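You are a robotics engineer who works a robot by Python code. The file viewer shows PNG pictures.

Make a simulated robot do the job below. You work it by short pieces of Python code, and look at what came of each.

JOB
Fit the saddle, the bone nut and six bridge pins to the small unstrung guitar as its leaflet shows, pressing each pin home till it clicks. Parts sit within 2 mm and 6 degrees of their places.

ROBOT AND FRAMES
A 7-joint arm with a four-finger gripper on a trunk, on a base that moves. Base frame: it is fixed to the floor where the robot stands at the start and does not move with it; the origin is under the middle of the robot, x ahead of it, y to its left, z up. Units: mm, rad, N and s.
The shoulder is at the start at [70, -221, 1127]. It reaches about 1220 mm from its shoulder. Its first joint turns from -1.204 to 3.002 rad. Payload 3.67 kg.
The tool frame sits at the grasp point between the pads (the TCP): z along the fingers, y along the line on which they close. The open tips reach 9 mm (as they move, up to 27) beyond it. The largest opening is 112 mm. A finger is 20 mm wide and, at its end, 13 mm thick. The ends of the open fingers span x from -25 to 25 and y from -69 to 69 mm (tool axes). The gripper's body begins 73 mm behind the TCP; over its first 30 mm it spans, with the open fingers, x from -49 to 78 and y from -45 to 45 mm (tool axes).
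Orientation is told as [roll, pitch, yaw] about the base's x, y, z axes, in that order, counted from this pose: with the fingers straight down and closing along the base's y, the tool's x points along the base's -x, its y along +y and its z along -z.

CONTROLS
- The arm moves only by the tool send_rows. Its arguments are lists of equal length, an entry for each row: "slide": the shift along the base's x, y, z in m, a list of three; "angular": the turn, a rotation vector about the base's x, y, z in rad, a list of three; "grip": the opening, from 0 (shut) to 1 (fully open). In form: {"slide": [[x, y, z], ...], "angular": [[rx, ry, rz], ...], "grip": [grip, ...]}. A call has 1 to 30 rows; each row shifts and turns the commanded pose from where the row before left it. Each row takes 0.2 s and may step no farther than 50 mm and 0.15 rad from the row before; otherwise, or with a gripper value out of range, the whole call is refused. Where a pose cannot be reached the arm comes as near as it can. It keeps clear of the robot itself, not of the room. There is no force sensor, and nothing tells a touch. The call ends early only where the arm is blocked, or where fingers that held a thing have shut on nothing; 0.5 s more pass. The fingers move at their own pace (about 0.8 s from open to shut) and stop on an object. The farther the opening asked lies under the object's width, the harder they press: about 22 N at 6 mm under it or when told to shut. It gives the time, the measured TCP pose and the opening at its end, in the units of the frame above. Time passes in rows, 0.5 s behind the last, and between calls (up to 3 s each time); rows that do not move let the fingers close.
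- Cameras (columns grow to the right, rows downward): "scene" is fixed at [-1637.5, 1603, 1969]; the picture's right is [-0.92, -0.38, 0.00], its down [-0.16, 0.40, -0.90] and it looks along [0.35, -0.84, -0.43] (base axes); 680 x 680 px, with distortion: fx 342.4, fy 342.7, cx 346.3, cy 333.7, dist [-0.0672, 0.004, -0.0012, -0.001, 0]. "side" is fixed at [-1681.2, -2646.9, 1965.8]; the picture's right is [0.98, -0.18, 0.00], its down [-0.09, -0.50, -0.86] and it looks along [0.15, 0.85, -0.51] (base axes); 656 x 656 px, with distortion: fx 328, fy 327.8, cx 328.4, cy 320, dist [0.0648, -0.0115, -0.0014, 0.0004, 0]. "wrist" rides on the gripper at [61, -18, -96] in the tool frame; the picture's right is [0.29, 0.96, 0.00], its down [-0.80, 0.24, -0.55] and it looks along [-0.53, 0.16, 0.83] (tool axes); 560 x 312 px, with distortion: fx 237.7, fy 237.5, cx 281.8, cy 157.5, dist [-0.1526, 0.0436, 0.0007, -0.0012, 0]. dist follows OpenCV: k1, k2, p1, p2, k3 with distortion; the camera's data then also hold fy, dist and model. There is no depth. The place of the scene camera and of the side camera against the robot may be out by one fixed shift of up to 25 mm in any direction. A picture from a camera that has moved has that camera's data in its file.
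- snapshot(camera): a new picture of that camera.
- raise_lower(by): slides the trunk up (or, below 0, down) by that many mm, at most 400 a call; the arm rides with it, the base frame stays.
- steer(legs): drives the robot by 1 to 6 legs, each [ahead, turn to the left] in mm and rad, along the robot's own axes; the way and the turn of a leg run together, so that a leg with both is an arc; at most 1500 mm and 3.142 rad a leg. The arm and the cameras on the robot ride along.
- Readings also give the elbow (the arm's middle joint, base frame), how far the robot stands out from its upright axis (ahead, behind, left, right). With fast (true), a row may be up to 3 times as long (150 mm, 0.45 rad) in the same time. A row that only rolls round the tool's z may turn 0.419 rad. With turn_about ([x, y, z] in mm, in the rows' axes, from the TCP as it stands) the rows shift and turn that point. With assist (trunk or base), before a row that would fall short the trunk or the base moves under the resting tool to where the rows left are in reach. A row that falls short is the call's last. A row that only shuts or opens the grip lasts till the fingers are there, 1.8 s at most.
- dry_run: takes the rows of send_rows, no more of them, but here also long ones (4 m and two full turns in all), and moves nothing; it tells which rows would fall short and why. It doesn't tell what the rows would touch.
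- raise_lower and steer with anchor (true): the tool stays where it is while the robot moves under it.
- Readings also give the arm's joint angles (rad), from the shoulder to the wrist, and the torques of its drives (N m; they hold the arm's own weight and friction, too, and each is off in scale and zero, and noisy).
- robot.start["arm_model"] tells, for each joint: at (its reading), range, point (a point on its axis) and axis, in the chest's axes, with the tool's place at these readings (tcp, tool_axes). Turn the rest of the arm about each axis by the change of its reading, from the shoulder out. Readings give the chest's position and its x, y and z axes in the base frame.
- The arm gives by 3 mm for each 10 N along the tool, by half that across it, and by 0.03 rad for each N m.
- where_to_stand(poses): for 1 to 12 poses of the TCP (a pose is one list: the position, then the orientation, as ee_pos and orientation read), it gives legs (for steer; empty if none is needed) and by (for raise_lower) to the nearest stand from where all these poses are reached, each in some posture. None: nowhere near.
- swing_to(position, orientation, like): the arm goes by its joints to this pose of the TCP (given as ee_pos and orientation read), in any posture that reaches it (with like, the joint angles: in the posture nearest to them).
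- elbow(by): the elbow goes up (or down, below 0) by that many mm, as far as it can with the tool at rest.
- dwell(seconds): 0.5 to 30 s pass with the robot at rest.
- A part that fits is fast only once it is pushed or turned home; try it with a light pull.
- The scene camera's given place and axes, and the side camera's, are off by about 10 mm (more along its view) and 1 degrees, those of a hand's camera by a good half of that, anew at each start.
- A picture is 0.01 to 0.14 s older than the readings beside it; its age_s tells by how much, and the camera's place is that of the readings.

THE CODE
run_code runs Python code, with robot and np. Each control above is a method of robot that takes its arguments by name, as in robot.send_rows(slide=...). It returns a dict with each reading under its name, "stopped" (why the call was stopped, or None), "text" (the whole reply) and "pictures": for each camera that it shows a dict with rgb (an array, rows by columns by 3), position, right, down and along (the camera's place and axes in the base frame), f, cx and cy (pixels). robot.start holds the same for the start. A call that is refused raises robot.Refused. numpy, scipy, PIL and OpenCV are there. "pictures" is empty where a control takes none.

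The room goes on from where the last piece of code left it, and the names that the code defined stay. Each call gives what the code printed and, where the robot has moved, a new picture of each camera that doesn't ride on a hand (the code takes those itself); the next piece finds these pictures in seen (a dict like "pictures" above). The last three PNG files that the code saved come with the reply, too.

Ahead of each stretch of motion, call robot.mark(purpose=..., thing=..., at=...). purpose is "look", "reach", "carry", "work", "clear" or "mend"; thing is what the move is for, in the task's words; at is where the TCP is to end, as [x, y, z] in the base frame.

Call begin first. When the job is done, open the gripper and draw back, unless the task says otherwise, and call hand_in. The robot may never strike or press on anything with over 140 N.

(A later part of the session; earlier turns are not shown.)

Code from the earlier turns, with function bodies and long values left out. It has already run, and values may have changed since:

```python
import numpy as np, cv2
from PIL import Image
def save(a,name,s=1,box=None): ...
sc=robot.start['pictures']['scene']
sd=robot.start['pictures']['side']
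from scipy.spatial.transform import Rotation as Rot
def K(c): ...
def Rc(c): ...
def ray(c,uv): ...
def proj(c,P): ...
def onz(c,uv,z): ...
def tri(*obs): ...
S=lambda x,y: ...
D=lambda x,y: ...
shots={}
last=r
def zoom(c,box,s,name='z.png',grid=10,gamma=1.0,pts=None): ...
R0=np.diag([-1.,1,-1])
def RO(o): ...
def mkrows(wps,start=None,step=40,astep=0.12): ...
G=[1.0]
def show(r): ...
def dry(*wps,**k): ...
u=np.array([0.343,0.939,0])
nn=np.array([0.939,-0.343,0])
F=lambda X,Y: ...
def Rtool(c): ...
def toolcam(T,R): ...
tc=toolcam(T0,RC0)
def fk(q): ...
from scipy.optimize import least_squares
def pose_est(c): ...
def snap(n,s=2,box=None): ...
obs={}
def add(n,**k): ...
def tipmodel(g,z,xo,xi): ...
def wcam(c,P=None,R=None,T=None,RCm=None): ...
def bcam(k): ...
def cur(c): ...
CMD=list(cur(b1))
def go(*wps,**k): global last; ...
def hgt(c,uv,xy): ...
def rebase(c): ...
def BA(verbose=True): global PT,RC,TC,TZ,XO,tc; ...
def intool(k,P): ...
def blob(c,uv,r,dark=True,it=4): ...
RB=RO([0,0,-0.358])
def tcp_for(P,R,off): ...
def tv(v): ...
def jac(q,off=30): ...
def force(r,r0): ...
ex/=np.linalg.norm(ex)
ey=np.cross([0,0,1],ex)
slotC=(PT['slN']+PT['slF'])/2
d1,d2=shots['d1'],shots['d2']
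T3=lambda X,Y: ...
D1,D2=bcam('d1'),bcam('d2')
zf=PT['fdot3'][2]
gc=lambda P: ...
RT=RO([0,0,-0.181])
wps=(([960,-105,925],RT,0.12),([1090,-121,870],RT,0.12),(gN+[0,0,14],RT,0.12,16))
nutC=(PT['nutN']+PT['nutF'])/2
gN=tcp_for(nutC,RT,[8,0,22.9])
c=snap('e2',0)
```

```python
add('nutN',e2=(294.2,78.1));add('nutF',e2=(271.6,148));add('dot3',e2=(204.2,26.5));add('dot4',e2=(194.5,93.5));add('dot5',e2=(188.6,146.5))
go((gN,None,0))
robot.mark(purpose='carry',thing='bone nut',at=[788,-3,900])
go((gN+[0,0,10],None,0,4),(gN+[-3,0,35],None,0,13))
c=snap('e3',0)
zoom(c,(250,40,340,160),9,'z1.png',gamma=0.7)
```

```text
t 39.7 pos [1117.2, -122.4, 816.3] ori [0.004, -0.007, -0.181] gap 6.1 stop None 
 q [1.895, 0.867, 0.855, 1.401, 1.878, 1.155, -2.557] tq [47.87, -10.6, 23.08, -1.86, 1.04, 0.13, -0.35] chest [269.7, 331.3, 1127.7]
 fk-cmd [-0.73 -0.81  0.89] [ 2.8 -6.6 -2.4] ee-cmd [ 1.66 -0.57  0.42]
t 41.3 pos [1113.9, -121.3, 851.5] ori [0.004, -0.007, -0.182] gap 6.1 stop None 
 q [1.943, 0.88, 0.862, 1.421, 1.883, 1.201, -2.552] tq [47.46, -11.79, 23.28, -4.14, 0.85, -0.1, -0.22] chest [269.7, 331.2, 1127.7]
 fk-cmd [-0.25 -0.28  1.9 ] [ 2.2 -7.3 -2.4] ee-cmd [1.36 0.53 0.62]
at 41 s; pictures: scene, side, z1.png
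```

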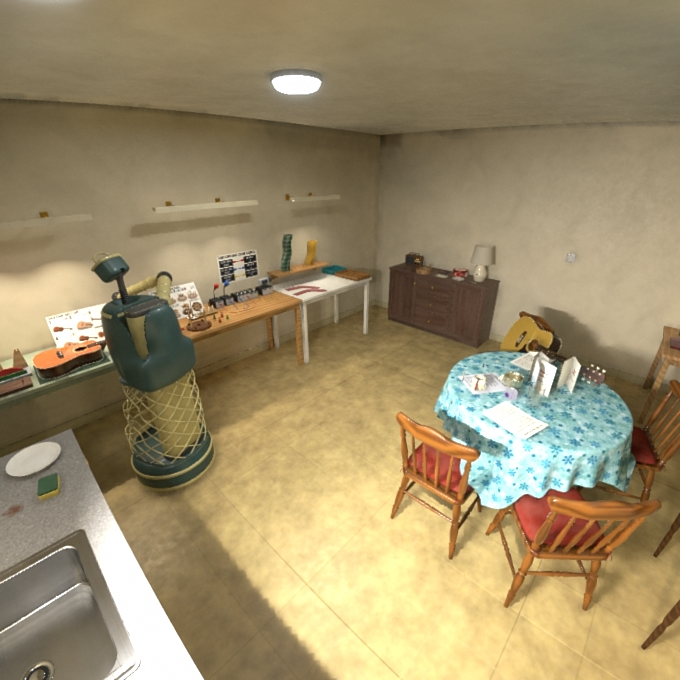

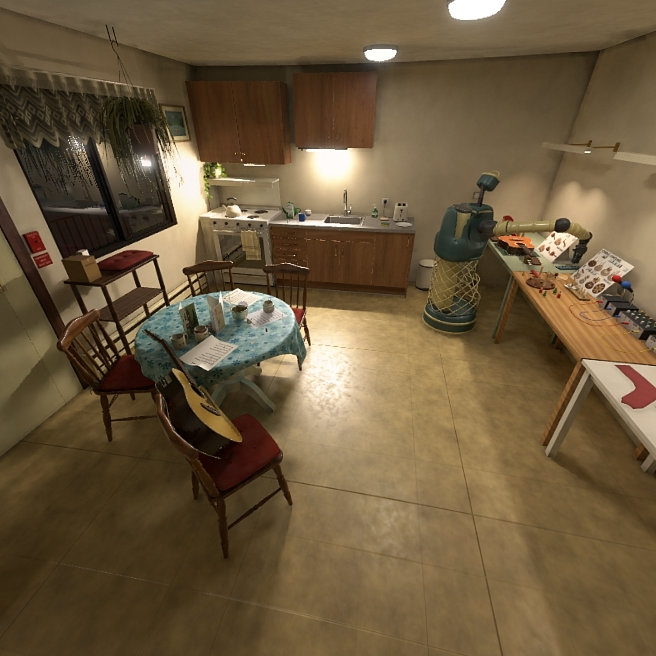

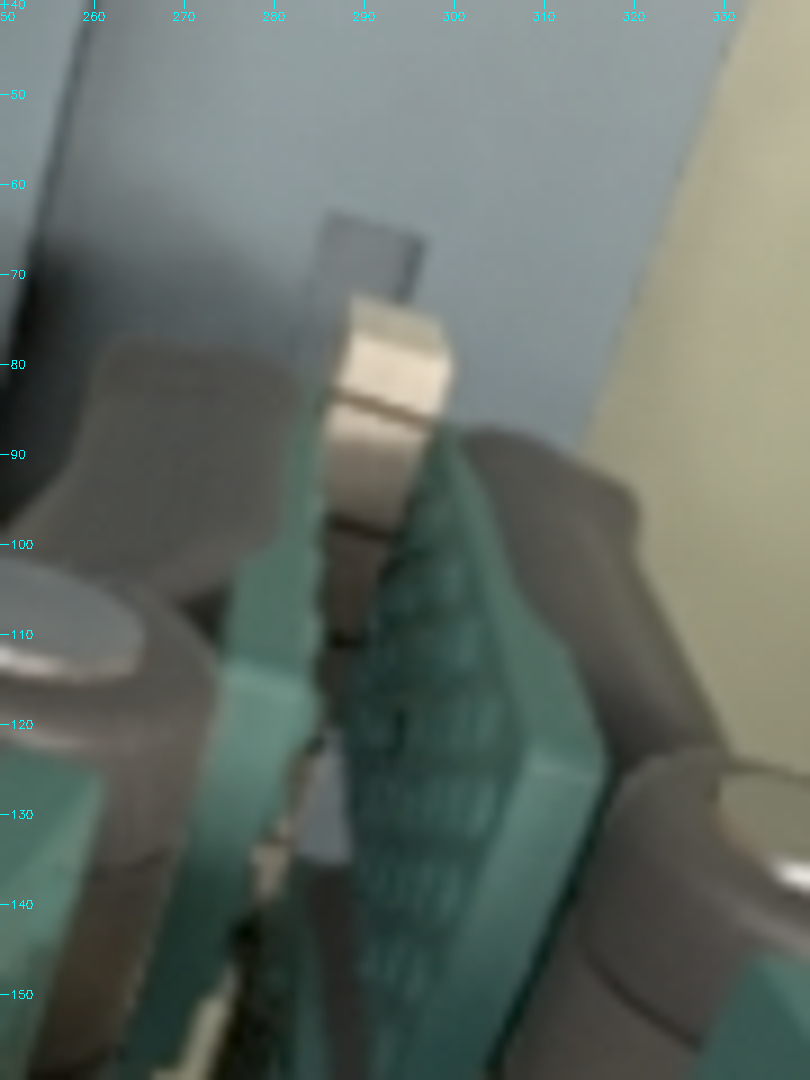

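```python
nt=onz(tc,(294.3,78.1),23);print(nt,hgt(tc,(293.8,73.2),nt))
seat=(PT['fbN']+PT['lipN'])/2;seat=seat+ex*((PT['fdot3']-seat)@ex);seat[2]=867.2;print(seat)
offN=np.array([nt[0]-21.55,0,32.5])
tN=tcp_for(seat,RB,offN);print(tN)
rebase(shots['e3'])
go(([1060,-115,890],RT,0),([900,-65,935],RO([0,0,-0.3]),0),(tN+[15,-8,32],RB,0),(tN+[0,0,11],RB,0,8))
c=snap('f1',0);print(c['P'])
zoom(c,(230,30,400,150),7,'z1.png',gamma=0.6,pts=proj(wcam(c),[PT[k] for k in('fbN','lipN','lipO','fr1N','fr1F','fdot3')]))
```

```text
[28.93 -0.11 23.  ] [29.05  0.1  33.27]
[780.79  -0.18 867.2 ]
[787.7   -2.77 899.7 ]
t 44.5 pos [788.1, -1.5, 909.2] ori [0.003, 0.005, -0.351] gap 6.1 stop None 
 q [2.302, 1.258, 0.764, 2.335, 1.658, 1.356, -1.803] tq [23.72, -22.33, 21.66, -0.13, 0.92, -0.04, -0.31] chest [270.9, 331.3, 1128.7]
 fk-cmd [-0.49  0.78 -0.41] [2.6 3.3 6.5] ee-cmd [ 0.4   1.27 -1.5 ]
[787.82  -1.55 909.82]
at 45 s; pictures: scene, side, z1.png
```

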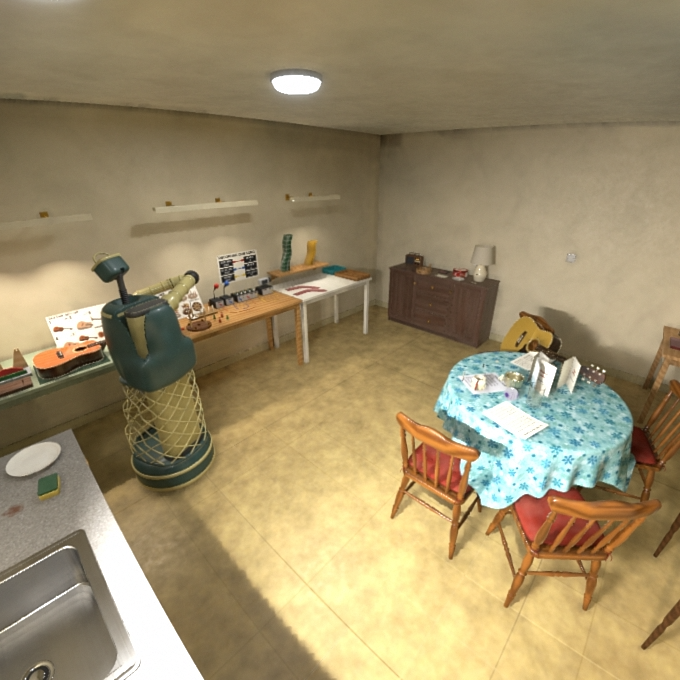

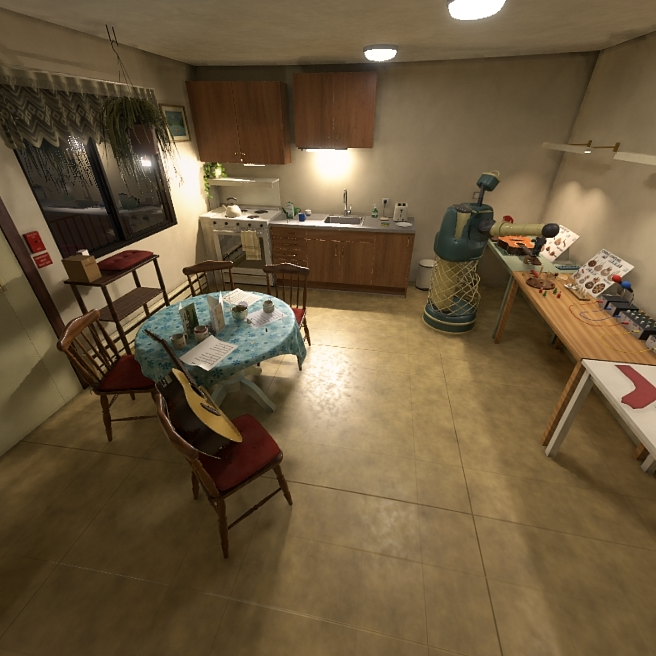

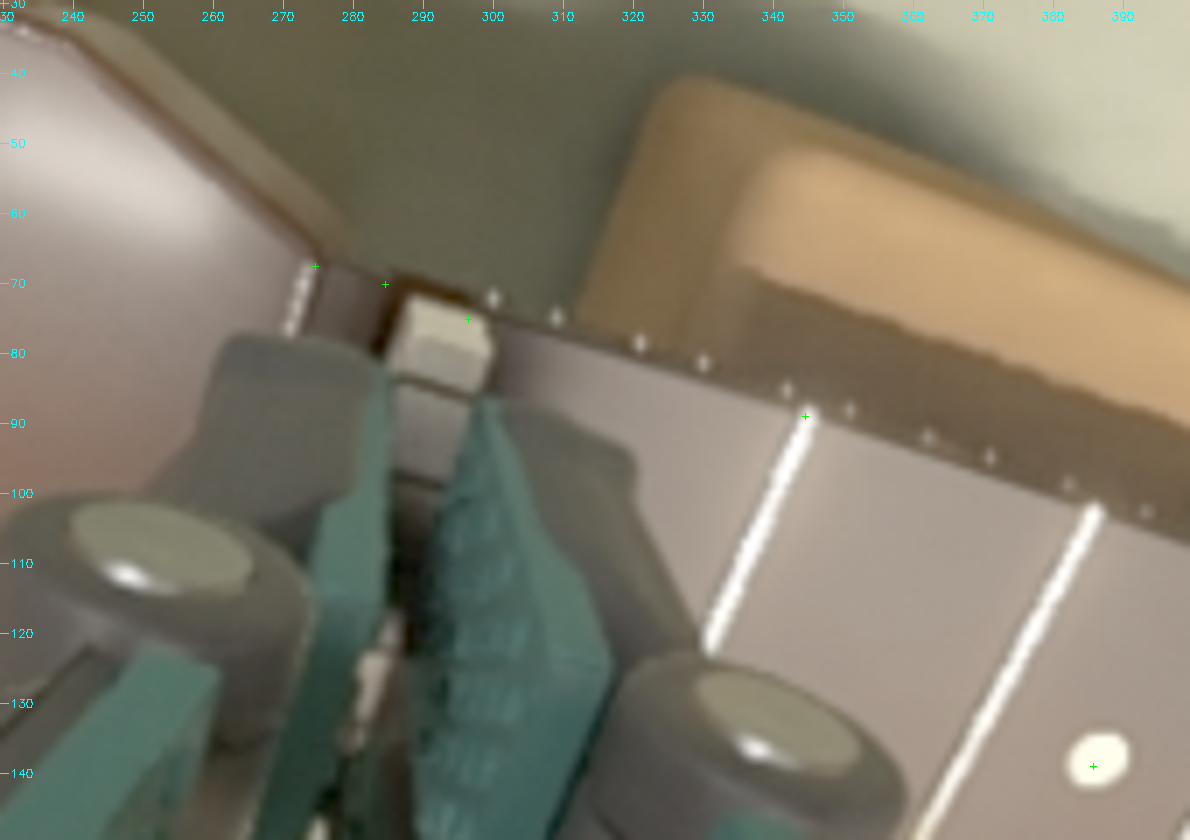

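```python
f1=shots['f1']
add('fdot3',f1=tuple(blob(f1,(386.5,138),7.5)[0]));add('fr1N',f1=(345.5,87.8));add('lipN',f1=(285.4,69.4));add('lipO',f1=(275.5,66.6))
BA(('f','li'))
seat=(PT['fbN']+PT['lipN'])/2;seat=seat+ex*((PT['fdot3']-seat)@ex);seat[2]=PT['fdot3'][2]-6
print(intool('f1',[PT['fbN'],PT['lipN'],seat]),f1['Pb'],Rot.from_matrix(f1['Rb']@R0).as_euler('xyz')*1000)
slotC=(PT['slN']+PT['slF'])/2;v=slotC-PT['fdot3'];yawB=-np.arctan2(v[0],v[1]);print(yawB)
zoom(f1,(265,55,315,100),20,'z1.png',gamma=0.5,grid=5,pts=proj(bcam('f1'),[PT[k] for k in('fbN','lipN','lipO')]))
```

```text
dT [-4.82  3.08 -1.6 ] [0.27 0.19 0.54] dR mrad [8.32 3.37 0.69] [1.55 1.29 1.12] xo [24.74  5.27  0.66] {'open': 8.89, 'g67': 23.64, 'g20': 27.04}
{'open': 0.28, 'g67': 0.29, 'g20': 0.17, 'a1': 0.18, 'a2': 0.13, 'a3': 0.23, 'a4': 0.25, 'b1': 0.42, 'b2': 0.15, 'b3': 0.3, 'c1': 0.08, 'c2': 0.14, 'c5': 0.11, 'd1': 0.2, 'd2': 0.17, 'e1': 0.06, 'e2': 0.12, 'f1': 0.09}
fr1N [771.39  38.15 873.13] [0.43 0.41 1.16]
fr1F [812.49  23.22 873.18] [0.62 0.38 1.22]
fbN [762.55  10.46 872.01] [0.42 0.36 1.21]
lipN [759.86   3.98 870.06] [0.4  0.33 1.22]
lipO [758.16  -1.55 869.58] [0.39 0.33 1.23]
fdot3 [806.2   68.66 872.89] [0.57 0.54 1.15]
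fdot9 [851.93 192.21 873.82] [0.93 1.45 1.39]
[[28.09  2.69 38.07]
 [28.37 -4.32 40.01]
 [ 7.47 -0.92 43.08]] [788.15  -1.89 909.94] [   2.22    5.06 -351.56]
-0.35652387796623913
at 45 s; pictures: z1.png
```

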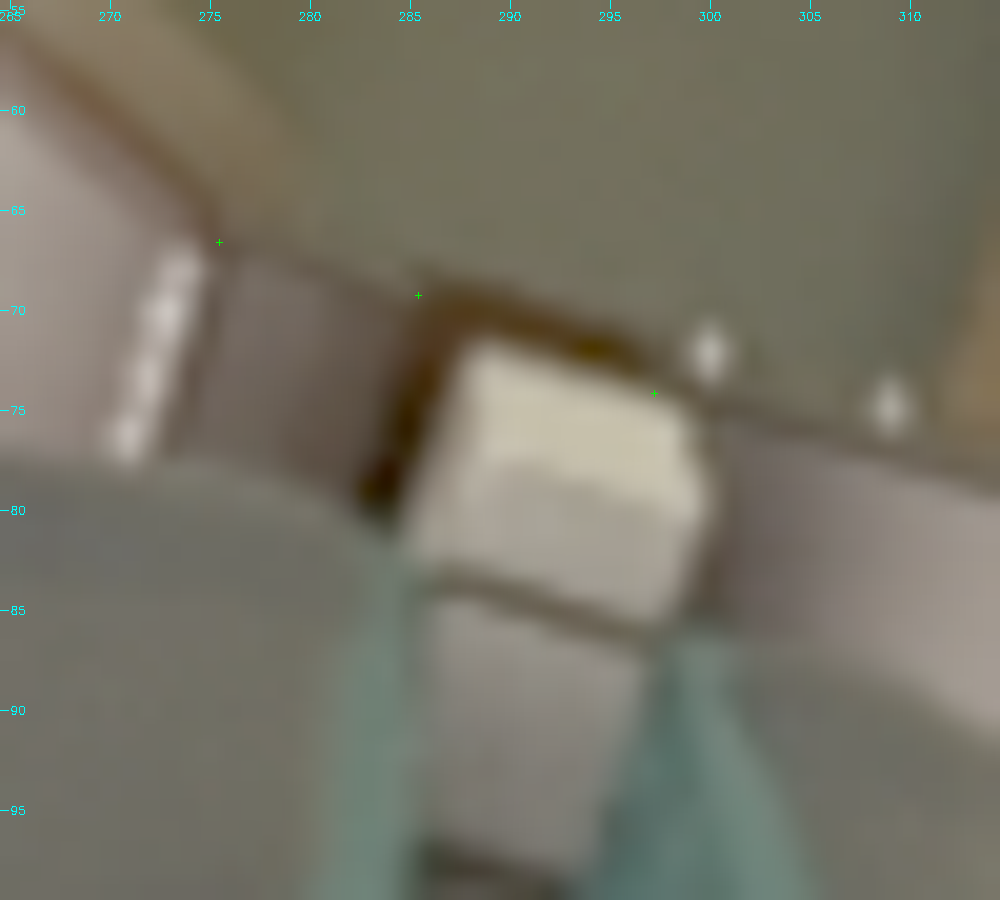

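```python
rebase(f1);RB=RO([0,0,-0.3565])
Rn=RO([0,0,-0.005])*CMD[1]
tN=tcp_for(seat,Rn,[7.4,0,33]);print(tN)
r0=last
go((tN+[0,0,8.5],Rn,0),(tN+[0,0,8],Rn,0),(tN+[0,0,2],Rn,0,2));print('F',force(last,r0))
c=snap('f2',0);print(c['P'])
zoom(c,(260,50,400,160),8,'z1.png',gamma=0.6,pts=proj(wcam(c,CMD[0],Rn.as_matrix()@R0),[PT[k] for k in('fbN','lipN','lipO','fr1N','fdot3')]))
```

```text
[787.71  -2.72 899.85]
t 45.9 pos [787.6, -3.0, 904.6] ori [0.004, 0.006, -0.358] gap 6.1 stop None 
 q [2.293, 1.264, 0.756, 2.335, 1.644, 1.346, -1.796] tq [23.97, -24.43, 21.91, 1.37, 1.04, 0.36, -0.11] chest [270.9, 331.2, 1128.7]
 fk-cmd [-1.13 -1.37  0.77] [ 1.6 -0.9 -5.1] ee-cmd [-0.11 -0.28  2.75]
F [ 1.44  0.79 -1.92]
[786.95  -3.68 903.14]
at 46 s; pictures: scene, side, z1.png
```

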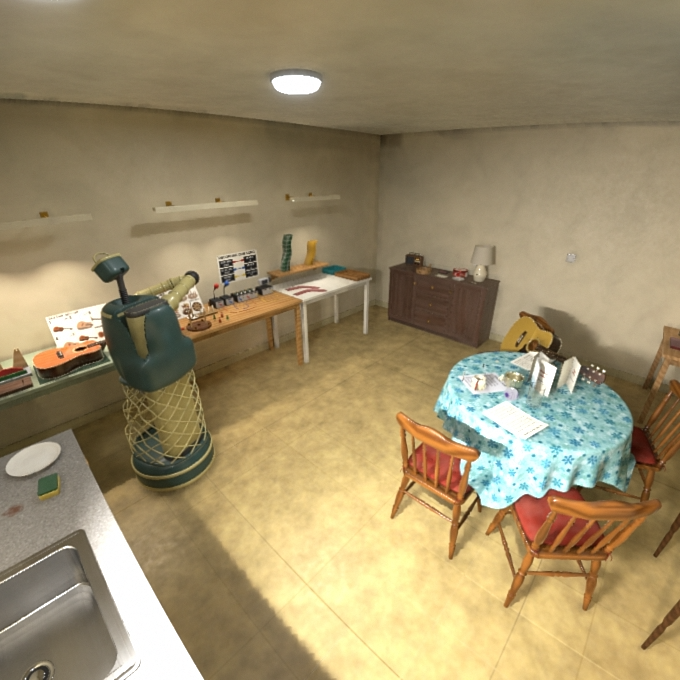

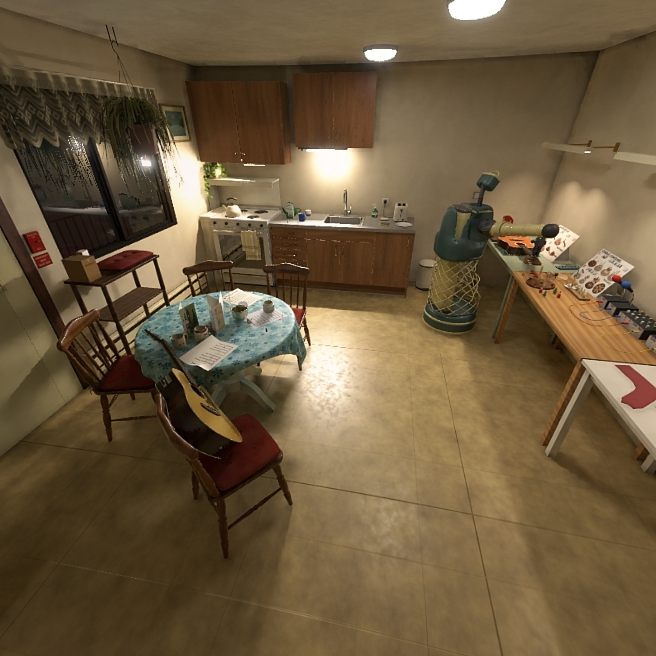

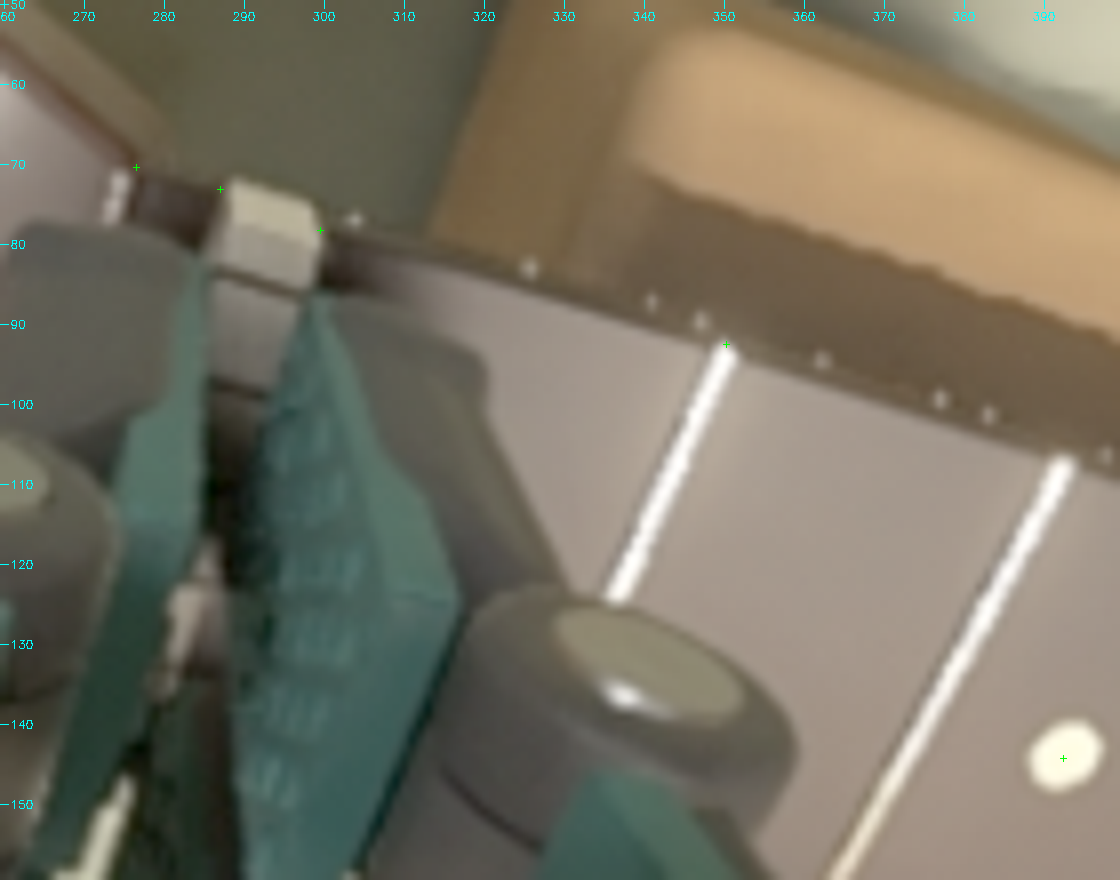

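```python
r0=last
robot.mark(purpose='work',thing='bone nut',at=(tN+[0,0,-2.5]).tolist())
go((tN+[0,0,-2.5],Rn,0,1.5));print('F',force(last,r0))
c=snap('f3',0);print(c['P'])
zoom(c,(260,50,410,160),8,'z1.png',gamma=0.6,pts=proj(wcam(c,tN,Rn.as_matrix()@R0),[PT[k] for k in('fbN','lipN','lipO','fr1N','fdot3')]))
for k in('f1','f2','f3'): print(blob(shots[k],proj(wcam(shots[k]),PT['fdot3'])[0],8))
```

```text
t 46.8 pos [787.1, -4.8, 900.4] ori [0.004, 0.001, -0.363] gap 6.1 stop None 
 q [2.29, 1.262, 0.754, 2.335, 1.637, 1.34, -1.792] tq [22.46, -23.01, 19.01, 1.94, 0.93, -0.21, -0.38] chest [270.5, 331.3, 1128.8]
 fk-cmd [-0.12 -1.01  3.3 ] [ 1.  -5.  -6.4] ee-cmd [-0.61 -2.08  3.05]
F [-1.53 -1.57  7.64]
[787.36  -3.67 899.99]
(array([386.44, 138.03]), np.float32(3.9543936))
(array([392.71, 143.95]), np.float32(4.051437))
(array([394.1 , 145.24]), np.float32(4.0427294))
at 47 s; pictures: scene, side, z1.png
```

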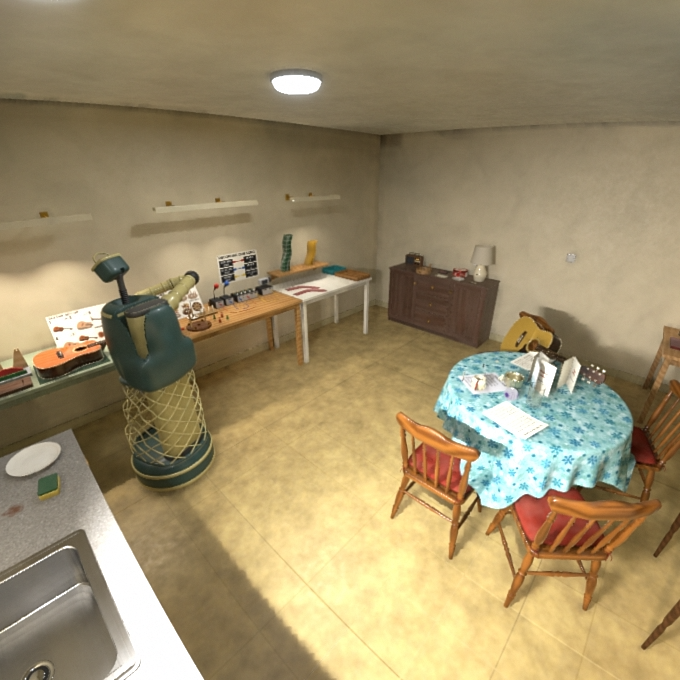

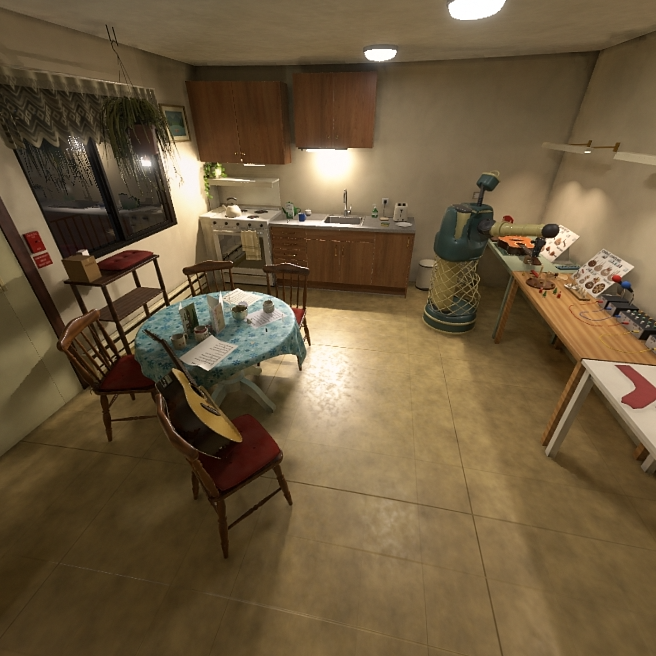

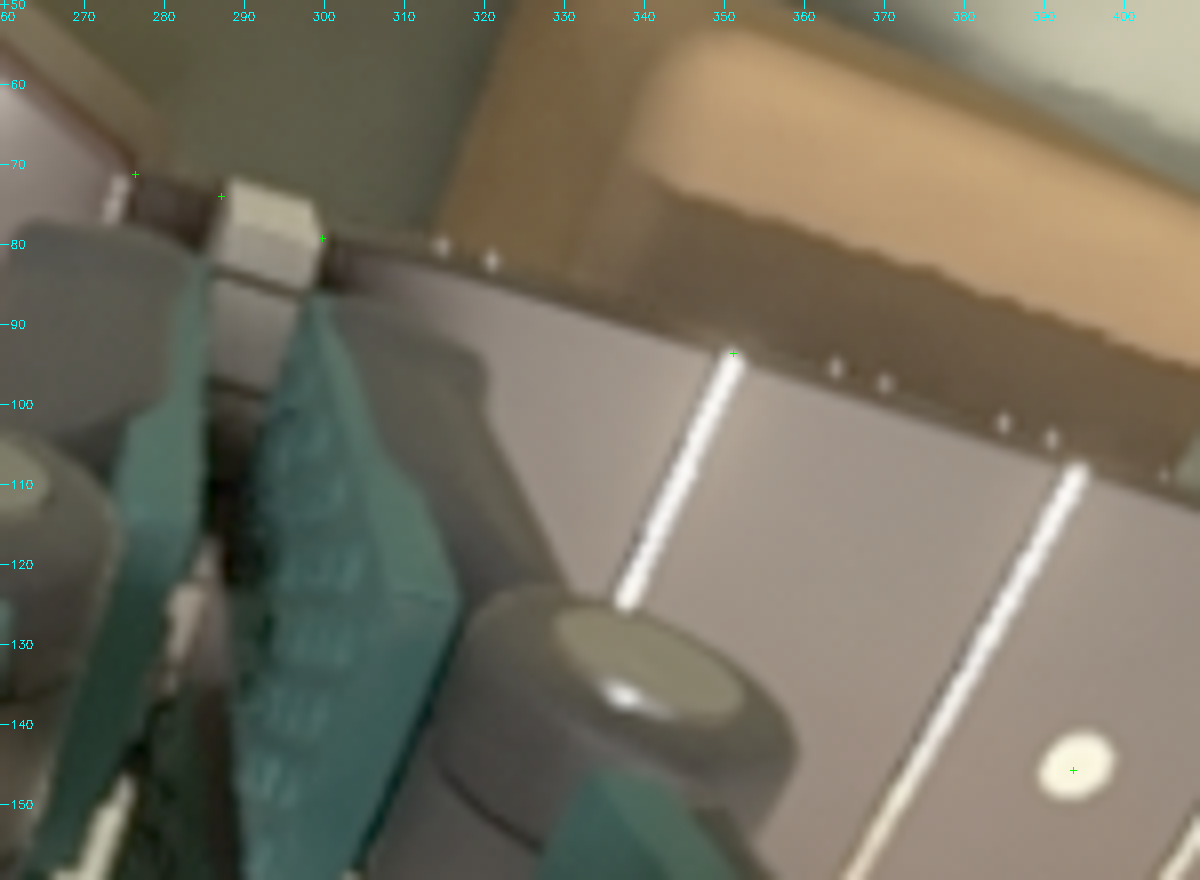

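```python
t=tN+[0,0,0.8]
robot.mark(purpose='clear',thing='bone nut',at=(t+[0,0,25]).tolist())
go((t,None,0),(t,None,0.18),(t+[0,0,25],None,0.18,9))
c=snap('f4',0);print(c['P'])
zn=877.2
zoom(c,(240,40,340,150),9,'z1.png',gamma=0.7,pts=proj(wcam(c),[PT[k] for k in('fbN','lipN','fr1N')]+[np.r_[(seat+ex*a+ey*b)[:2],zn] for a in(-21.5,21.5) for b in(-3,3)]))
def ring(P,r,n=40): return np.array([P+[r*np.cos(a),r*np.sin(a),0] for a in np.linspace(0,2*np.pi,n)])
def crop(c,ctr,h,s,curves=(),gamma=.7):
    M=np.array([[s,0,-(ctr[0]-h)*s],[0,s,-(ctr[1]-h)*s]],float)
    im=cv2.warpAffine((255*(c['rgb']/255.)**gamma).astype(np.uint8),M,(int(2*h*s),int(2*h*s)),flags=cv2.INTER_CUBIC)
    for cv in curves:
        q=(proj(c,cv)-np.array(ctr)+h)*s;cv2.polylines(im,[np.round(q*16).astype(np.int32)],False,(0,255,0),1,cv2.LINE_AA,4)
    return im
def pinviews(prof,views):
    a=[];b=[]
    for k,P,h in views:
        c=bcam(k);ctr=proj(c,P-[0,0,9])[0];s=300/2/h
        a.append(crop(c,ctr,h,s)[:299,:299]);b.append(crop(c,ctr,h,s,[ring(P-[0,0,d],r) for d,r in prof])[:299,:299])
    Image.fromarray(np.vstack([np.hstack(a),np.hstack(b)])).save('z2.png')
pinviews([(0,2.7),(4.5,4.1),(11,3.5),(18.6,3)],[('e2',PT['dot4'],20),('e1',PT['dot5'],18),('a3',PT['dot1'],10),('d2',PT['dot0'],10),('b1',PT['dot4'],12)])
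```

```text
t 48.4 pos [786.5, -2.6, 925.9] ori [-0.001, 0.01, -0.36] gap 20.1 stop None 
 q [2.323, 1.265, 0.785, 2.334, 1.691, 1.391, -1.801] tq [22.22, -25.74, 20.45, -0.51, 1.01, 0.08, -0.32] chest [270.0, 330.7, 1126.3]
 fk-cmd [-1.89 -0.38  1.88] [-2.7  4.6 -5.1] ee-cmd [-1.21  0.12  0.25]
[786.69  -2.92 926.3 ]
at 48 s; pictures: scene, side, z1.png, z2.png
```

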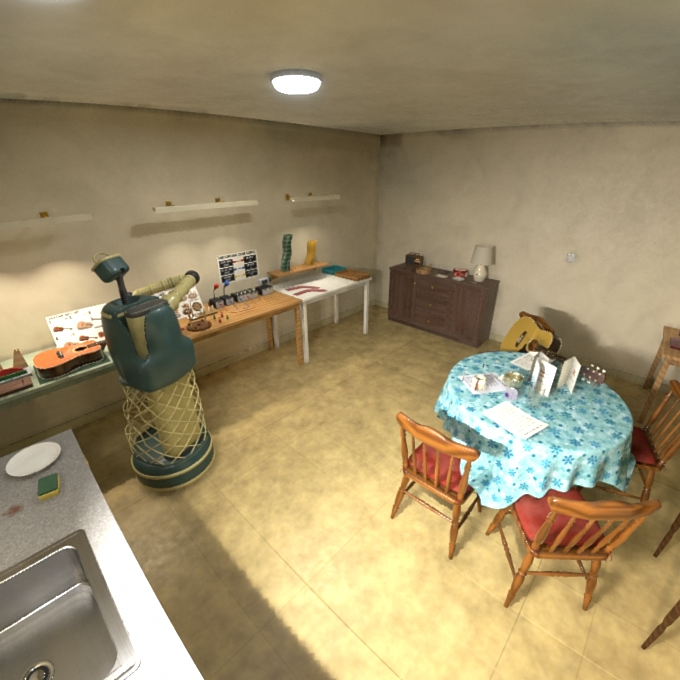

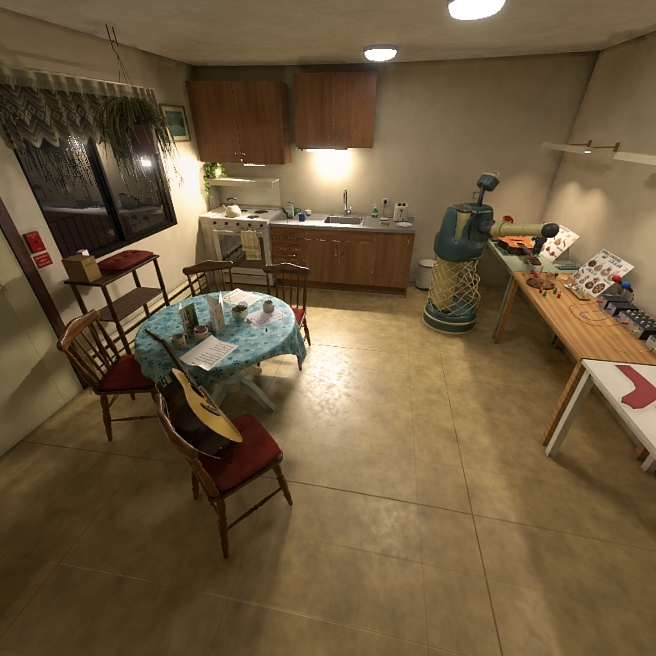

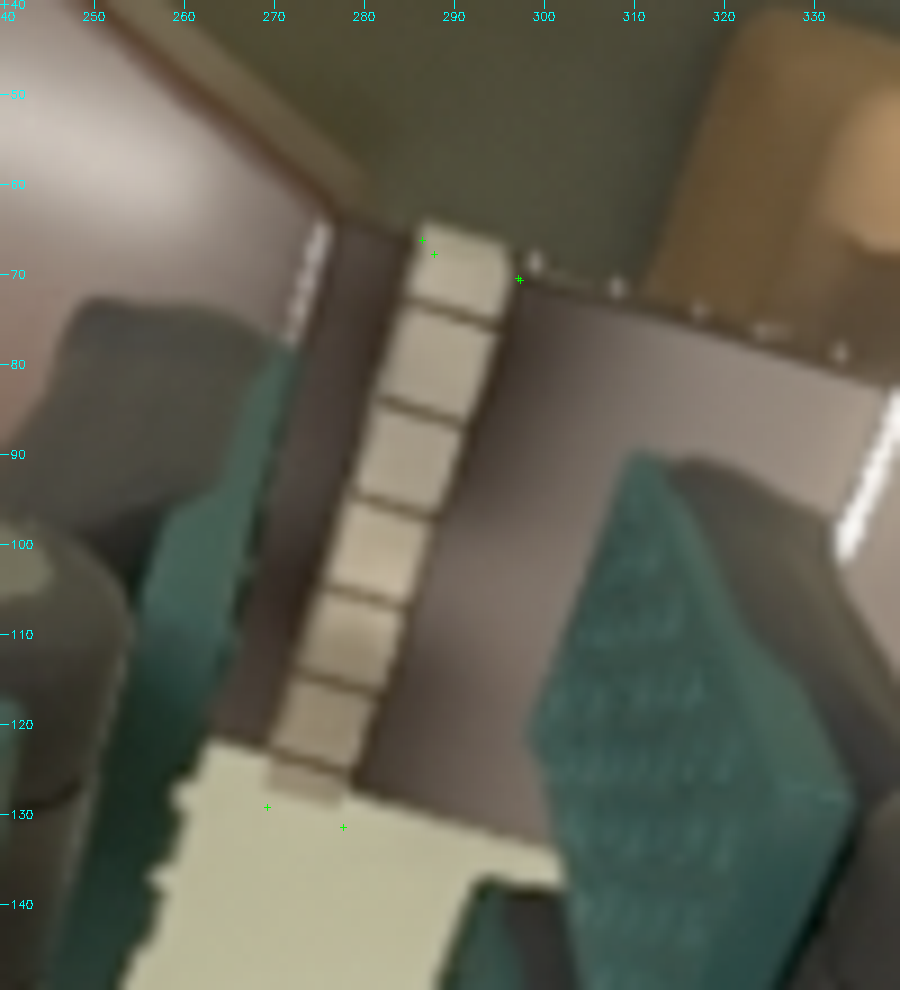

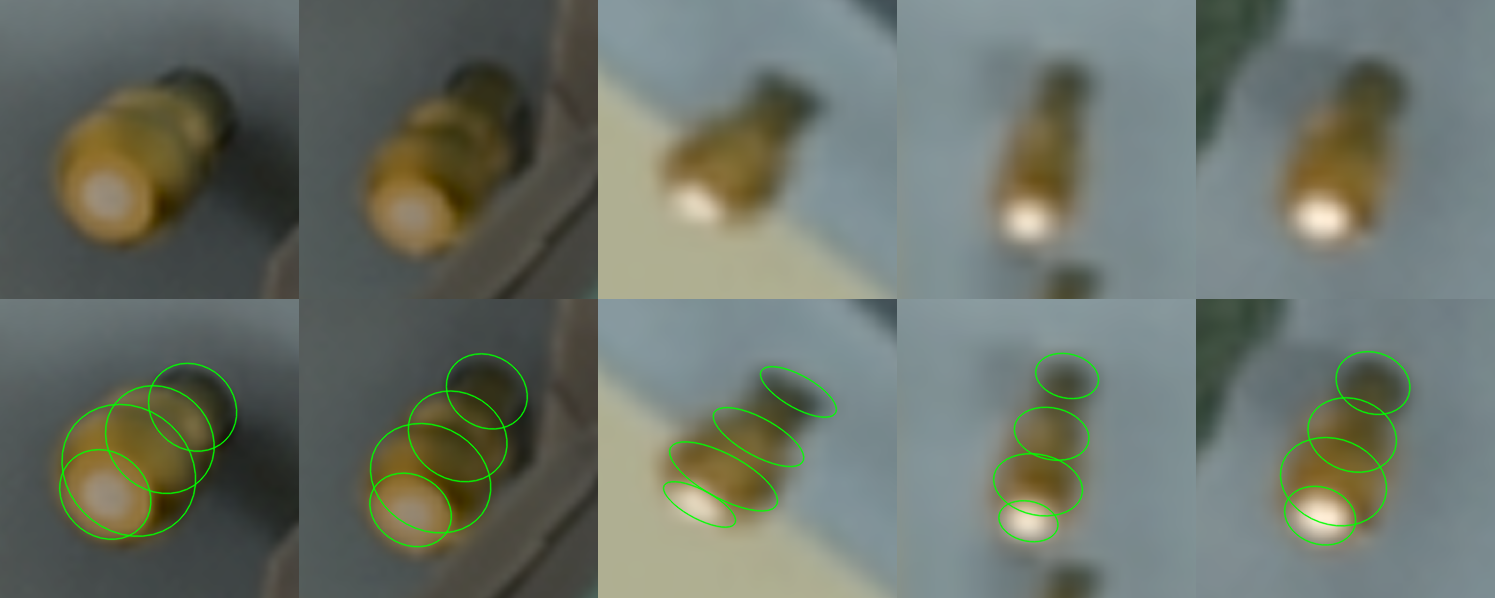

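```python
def onx(uv,x):
    o,d=ray(tc,uv);return o+d*(x-o[0])/d[0]
for uv in [(171,61.5),(166,59.5),(163,57),(155,55.7),(143,55),(139,57),(135.5,61),(110,71)]: print(uv,onx(uv,24.7))
for uv in [(396.8,128.3),(400,127.6),(405,128.7),(414,133),(420,137),(422.5,143),(440,163)]: print(uv,onx(uv,24.7))
for uv in [(299.5,86),(304,87),(310,88.5),(319.5,94),(320.5,100)]: print(uv,onx(uv,24.7))
f4=shots['f4']
add('fdot3',f4=tuple(blob(f4,proj(wcam(f4),PT['fdot3'])[0],7)[0]))
def fixpose(c,pts,uvs,sz=0.5,sxy=1.0):
    pts=np.array(pts);uvs=np.array(uvs)
    f=lambda x:np.r_[x[:2]/sxy,x[2]/sz,x[3:]/.001,(proj(wcam(c,c['P']+x[:3],Rot.from_rotvec(x[3:]).as_matrix()@c['R']),pts)-uvs).ravel()/.25]
    s=least_squares(f,np.zeros(6),x_scale=[1,1,1,.001,.001,.001]);x=s.x;c['Pb']=c['P']+x[:3];c['Rb']=Rot.from_rotvec(x[3:]).as_matrix()@c['R']
    print(' fix',x[:3],'P',c['Pb'],'rpy',Rot.from_matrix(c['Rb']@R0).as_euler('xyz')*1000,'res',s.fun[6:]*.25)
fixpose(f4,[PT['fdot3']],[obs['fdot3']['f4']])
F4=bcam('f4');print(gc(onz(F4,(273.2,128.2),877.2)),gc(onz(F4,(291.5,65.2),867.2)),gc(onz(F4,(279,127.6),872.5)))
```

```text
(171, 61.5) [ 24.7  -56.27   8.53]
(166, 59.5) [ 24.7  -59.03   9.62]
(163, 57) [ 24.7  -61.59  12.28]
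(155, 55.7) [ 24.7  -64.87  11.21]
(143, 55) [ 24.7  -68.78   7.84]
(139, 57) [ 24.7  -68.41   3.68]
(135.5, 61) [ 24.7  -66.59  -2.51]
(110, 71) [ 24.7  -66.72 -19.19]
(396.8, 128.3) [24.7  55.61  7.85]
(400, 127.6) [24.7  59.13 10.86]
(405, 128.7) [24.7  62.94 11.94]
(414, 133) [24.7  67.77  9.84]
(420, 137) [24.7  69.85  6.58]
(422.5, 143) [24.7  66.57 -1.43]
(440, 163) [ 24.7   65.34 -19.24]
(299.5, 86) [24.7   4.42 27.45]
(304, 87) [24.7   7.02 28.23]
(310, 88.5) [24.7  10.53 28.97]
(319.5, 94) [24.7  15.29 23.9 ]
(320.5, 100) [24.7  14.27 13.67]
 fix [-0.08  0.1   0.  ] P [786.61  -2.82 926.3 ] rpy [  -1.41    9.08 -361.02] res [ 0. -0.]
[  19.73 -523.36  877.2 ] [ -22.1  -523.17  867.2 ] [  20.33 -519.1   872.5 ]
at 48 s; pictures: none, as the robot has not moved
```

```python
E2=bcam('e2');ga,gb=onz(E2,(291.7,85.2),793),onz(E2,(272.8,143.6),793);print(np.linalg.norm(ga-gb),(ga+gb)/2,(PT['nutN']+PT['nutF'])/2)
for z in(875,877): a,b=onz(F4,(290.3,74.3),z),onz(F4,(274.2,124.5),z);print(z,np.linalg.norm(a-b),gc((a+b)/2))
P=tri((sc,S(742,160)),(sd,D(800,411)));print(P,P[0]@u,P[0]@nn)
XP,ZP=21.0,21.8
gP=tcp_for(PT['dot5'],RB,[XP,0,ZP]);print(gP,gP@u,gP@nn)
rebase(f4)
wps=(([860,-45,945],RB,0.18),([1090,-155,895],RB,0.18),(gP+[0,0,16],RB,0.18,22))
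print(robot.dry_run(**mkrows(wps,start=(CMD[0],CMD[1],G[0])))['text'])
```

```text
35.92010982957891 [1108.04 -120.43  793.  ] [1107.67 -120.29  792.92]
875 35.78752159362606 [  -0.03 -523.09  875.  ]
877 35.30713338128884 [  -0.7 -523.3  877. ]
(array([1063.42, -345.98, 1037.39]), [1.51, 1.51]) 39.88065599294299 1117.2225893231277
[1139.35 -172.64  835.97] 228.68765622626697 1129.0606605303592
every row is in reach
at 48 s; pictures: scene, side
```

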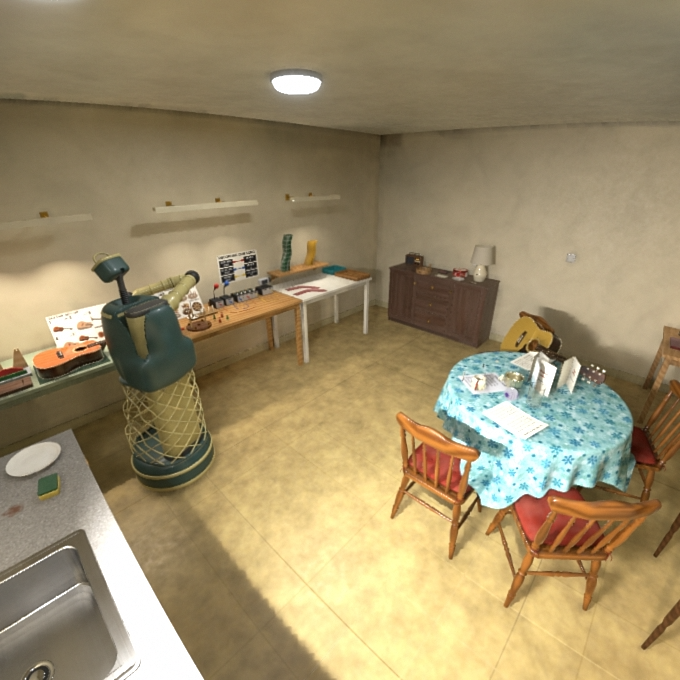

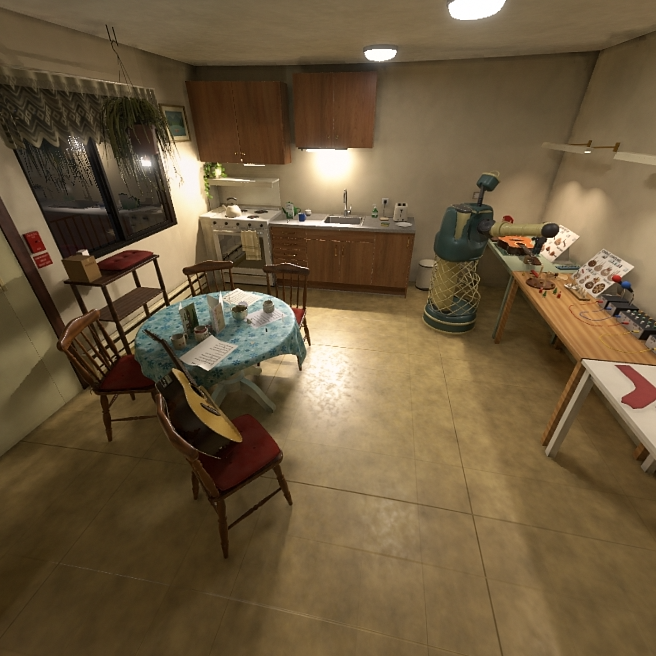

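```python
robot.mark(purpose='reach',thing='bridge pin',at=gP.tolist())
wps=(([860,-45,945],RB,0.18),([1090,-155,895],RB,0.18),(gP+[0,0,22],RB,0.18,30),(gP+[0,0,9],RB,0.18,7))
go(*wps)
c=snap('g1',0);print(c['P'])
zoom(c,(240,0,340,130),8,'z1.png',gamma=0.7,pts=proj(wcam(c),[PT[k] for k in('dot4','dot5')]))
def dot(c,uv,r=6):
    g=cv2.resize(c['rgb'].astype(np.float32)[...,2],None,fx=4,fy=4,interpolation=cv2.INTER_CUBIC)
    p=np.array(uv,float)
    for i in range(6):
        X,Y=(p+.5)*4-.5;R=r*4;yy,xx=np.mgrid[max(0,int(Y-R-2)):int(Y+R+3),int(X-R-2):int(X+R+3)]
        v=g[yy,xx];d=np.hypot(xx-X,yy-Y);bg=np.percentile(v[(d<R)&(d>R*.85)],40);fg=np.percentile(v[d<R*.5],70)
        wt=np.clip(((v-bg)/(fg-bg)-.4)/.3,0,1)*(d<R)
        p=(np.array([(wt*xx).sum(),(wt*yy).sum()])/wt.sum()+.5)/4-.5
    return p
uv=[dot(c,proj(wcam(c),PT[k])[0]) for k in('dot4','dot5')];print(uv)
fixpose(c,[PT['dot4'],PT['dot5']],uv);print(intool('g1',PT['dot5']))
```

```text
t 51.8 pos [1141.0, -173.8, 844.5] ori [0.0, -0.003, -0.351] gap 20.1 stop None 
 q [1.899, 0.862, 0.869, 1.269, 1.923, 1.22, -2.513] tq [50.54, -11.41, 22.75, -4.7, 0.78, 0.11, -0.25] chest [270.0, 330.3, 1126.7]
 fk-cmd [0.31 0.02 2.41] [-2.2 -2.   4. ] ee-cmd [ 1.65 -1.16 -0.47]
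[1140.38 -173.62  845.41]
[array([298.78,  33.06]), array([290.7 ,  87.09])]
 fix [-0.44  0.21 -0.22] P [1139.94 -173.4   845.19] rpy [  -0.93   -2.07 -352.24] res [-0.12  0.09  0.13 -0.12]
[21.88  0.63 30.98]
at 52 s; pictures: scene, side, z1.png
```

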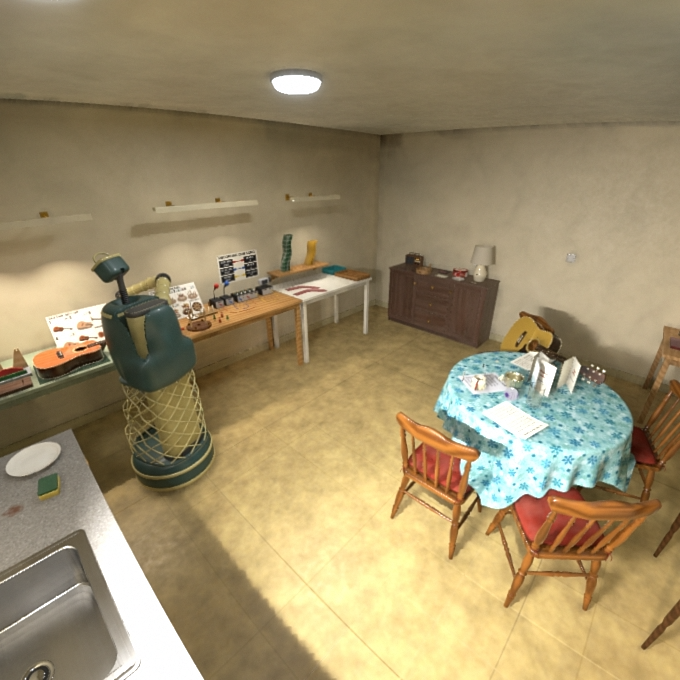

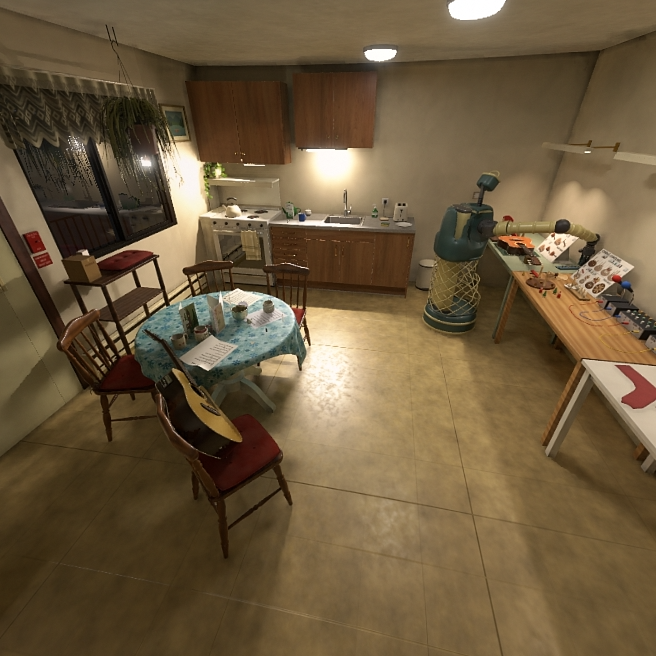

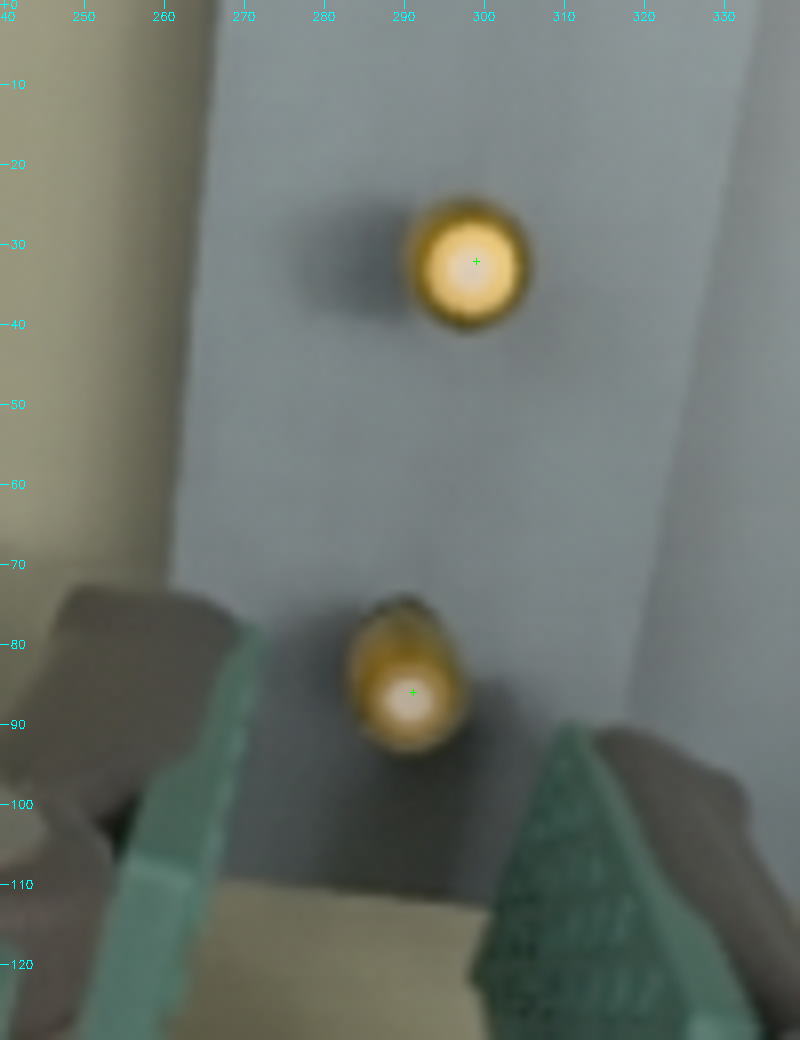

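```python
rebase(shots['g1'])
gP=tcp_for(PT['dot5'],CMD[1],[XP,0,21.6])
go((gP,None,0.18,5),(gP,None,0.18),(gP,None,0))
c=snap('g2',0)
zoom(c,(260,15,330,115),10,'z1.png',gamma=0.7,pts=proj(tc,[[XP,0,21.6]]))
robot.mark(purpose='carry',thing='bridge pin',at=tcp_for(PT['h0'],RB,[XP,0,32.6]).tolist())
go((gP+[0,0,15],None,0,5),(gP+[0,0,35],None,0,10))
c=snap('g3',0)
zoom(c,(260,15,330,115),10,'z2.png',gamma=0.7,pts=proj(tc,[[XP,0,21.6],[XP+2,0,52]]))
```

```text
t 52.9 pos [1140.7, -172.2, 835.2] ori [0.0, -0.001, -0.351] gap 7.8 stop None 
 q [1.887, 0.86, 0.867, 1.267, 1.922, 1.208, -2.513] tq [49.92, -11.08, 22.86, -5.12, 0.85, 0.02, -0.42] chest [270.2, 330.3, 1126.7]
 fk-cmd [-0.02  0.1   1.69] [-0.6  0.5 -0.1] ee-cmd [ 1.36  0.32 -0.61]
t 54.2 pos [1139.6, -173.8, 870.6] ori [0.0, -0.001, -0.351] gap 7.8 stop None 
 q [1.929, 0.867, 0.874, 1.274, 1.927, 1.251, -2.513] tq [49.76, -13.28, 22.68, -4.36, 0.68, 0.07, -0.36] chest [269.9, 330.4, 1126.7]
 fk-cmd [ 0.33 -0.36  1.27] [ 0.6 -1.2 -0.8] ee-cmd [ 0.26 -1.28 -0.21]
at 54 s; pictures: scene, side, z1.png, z2.png
```

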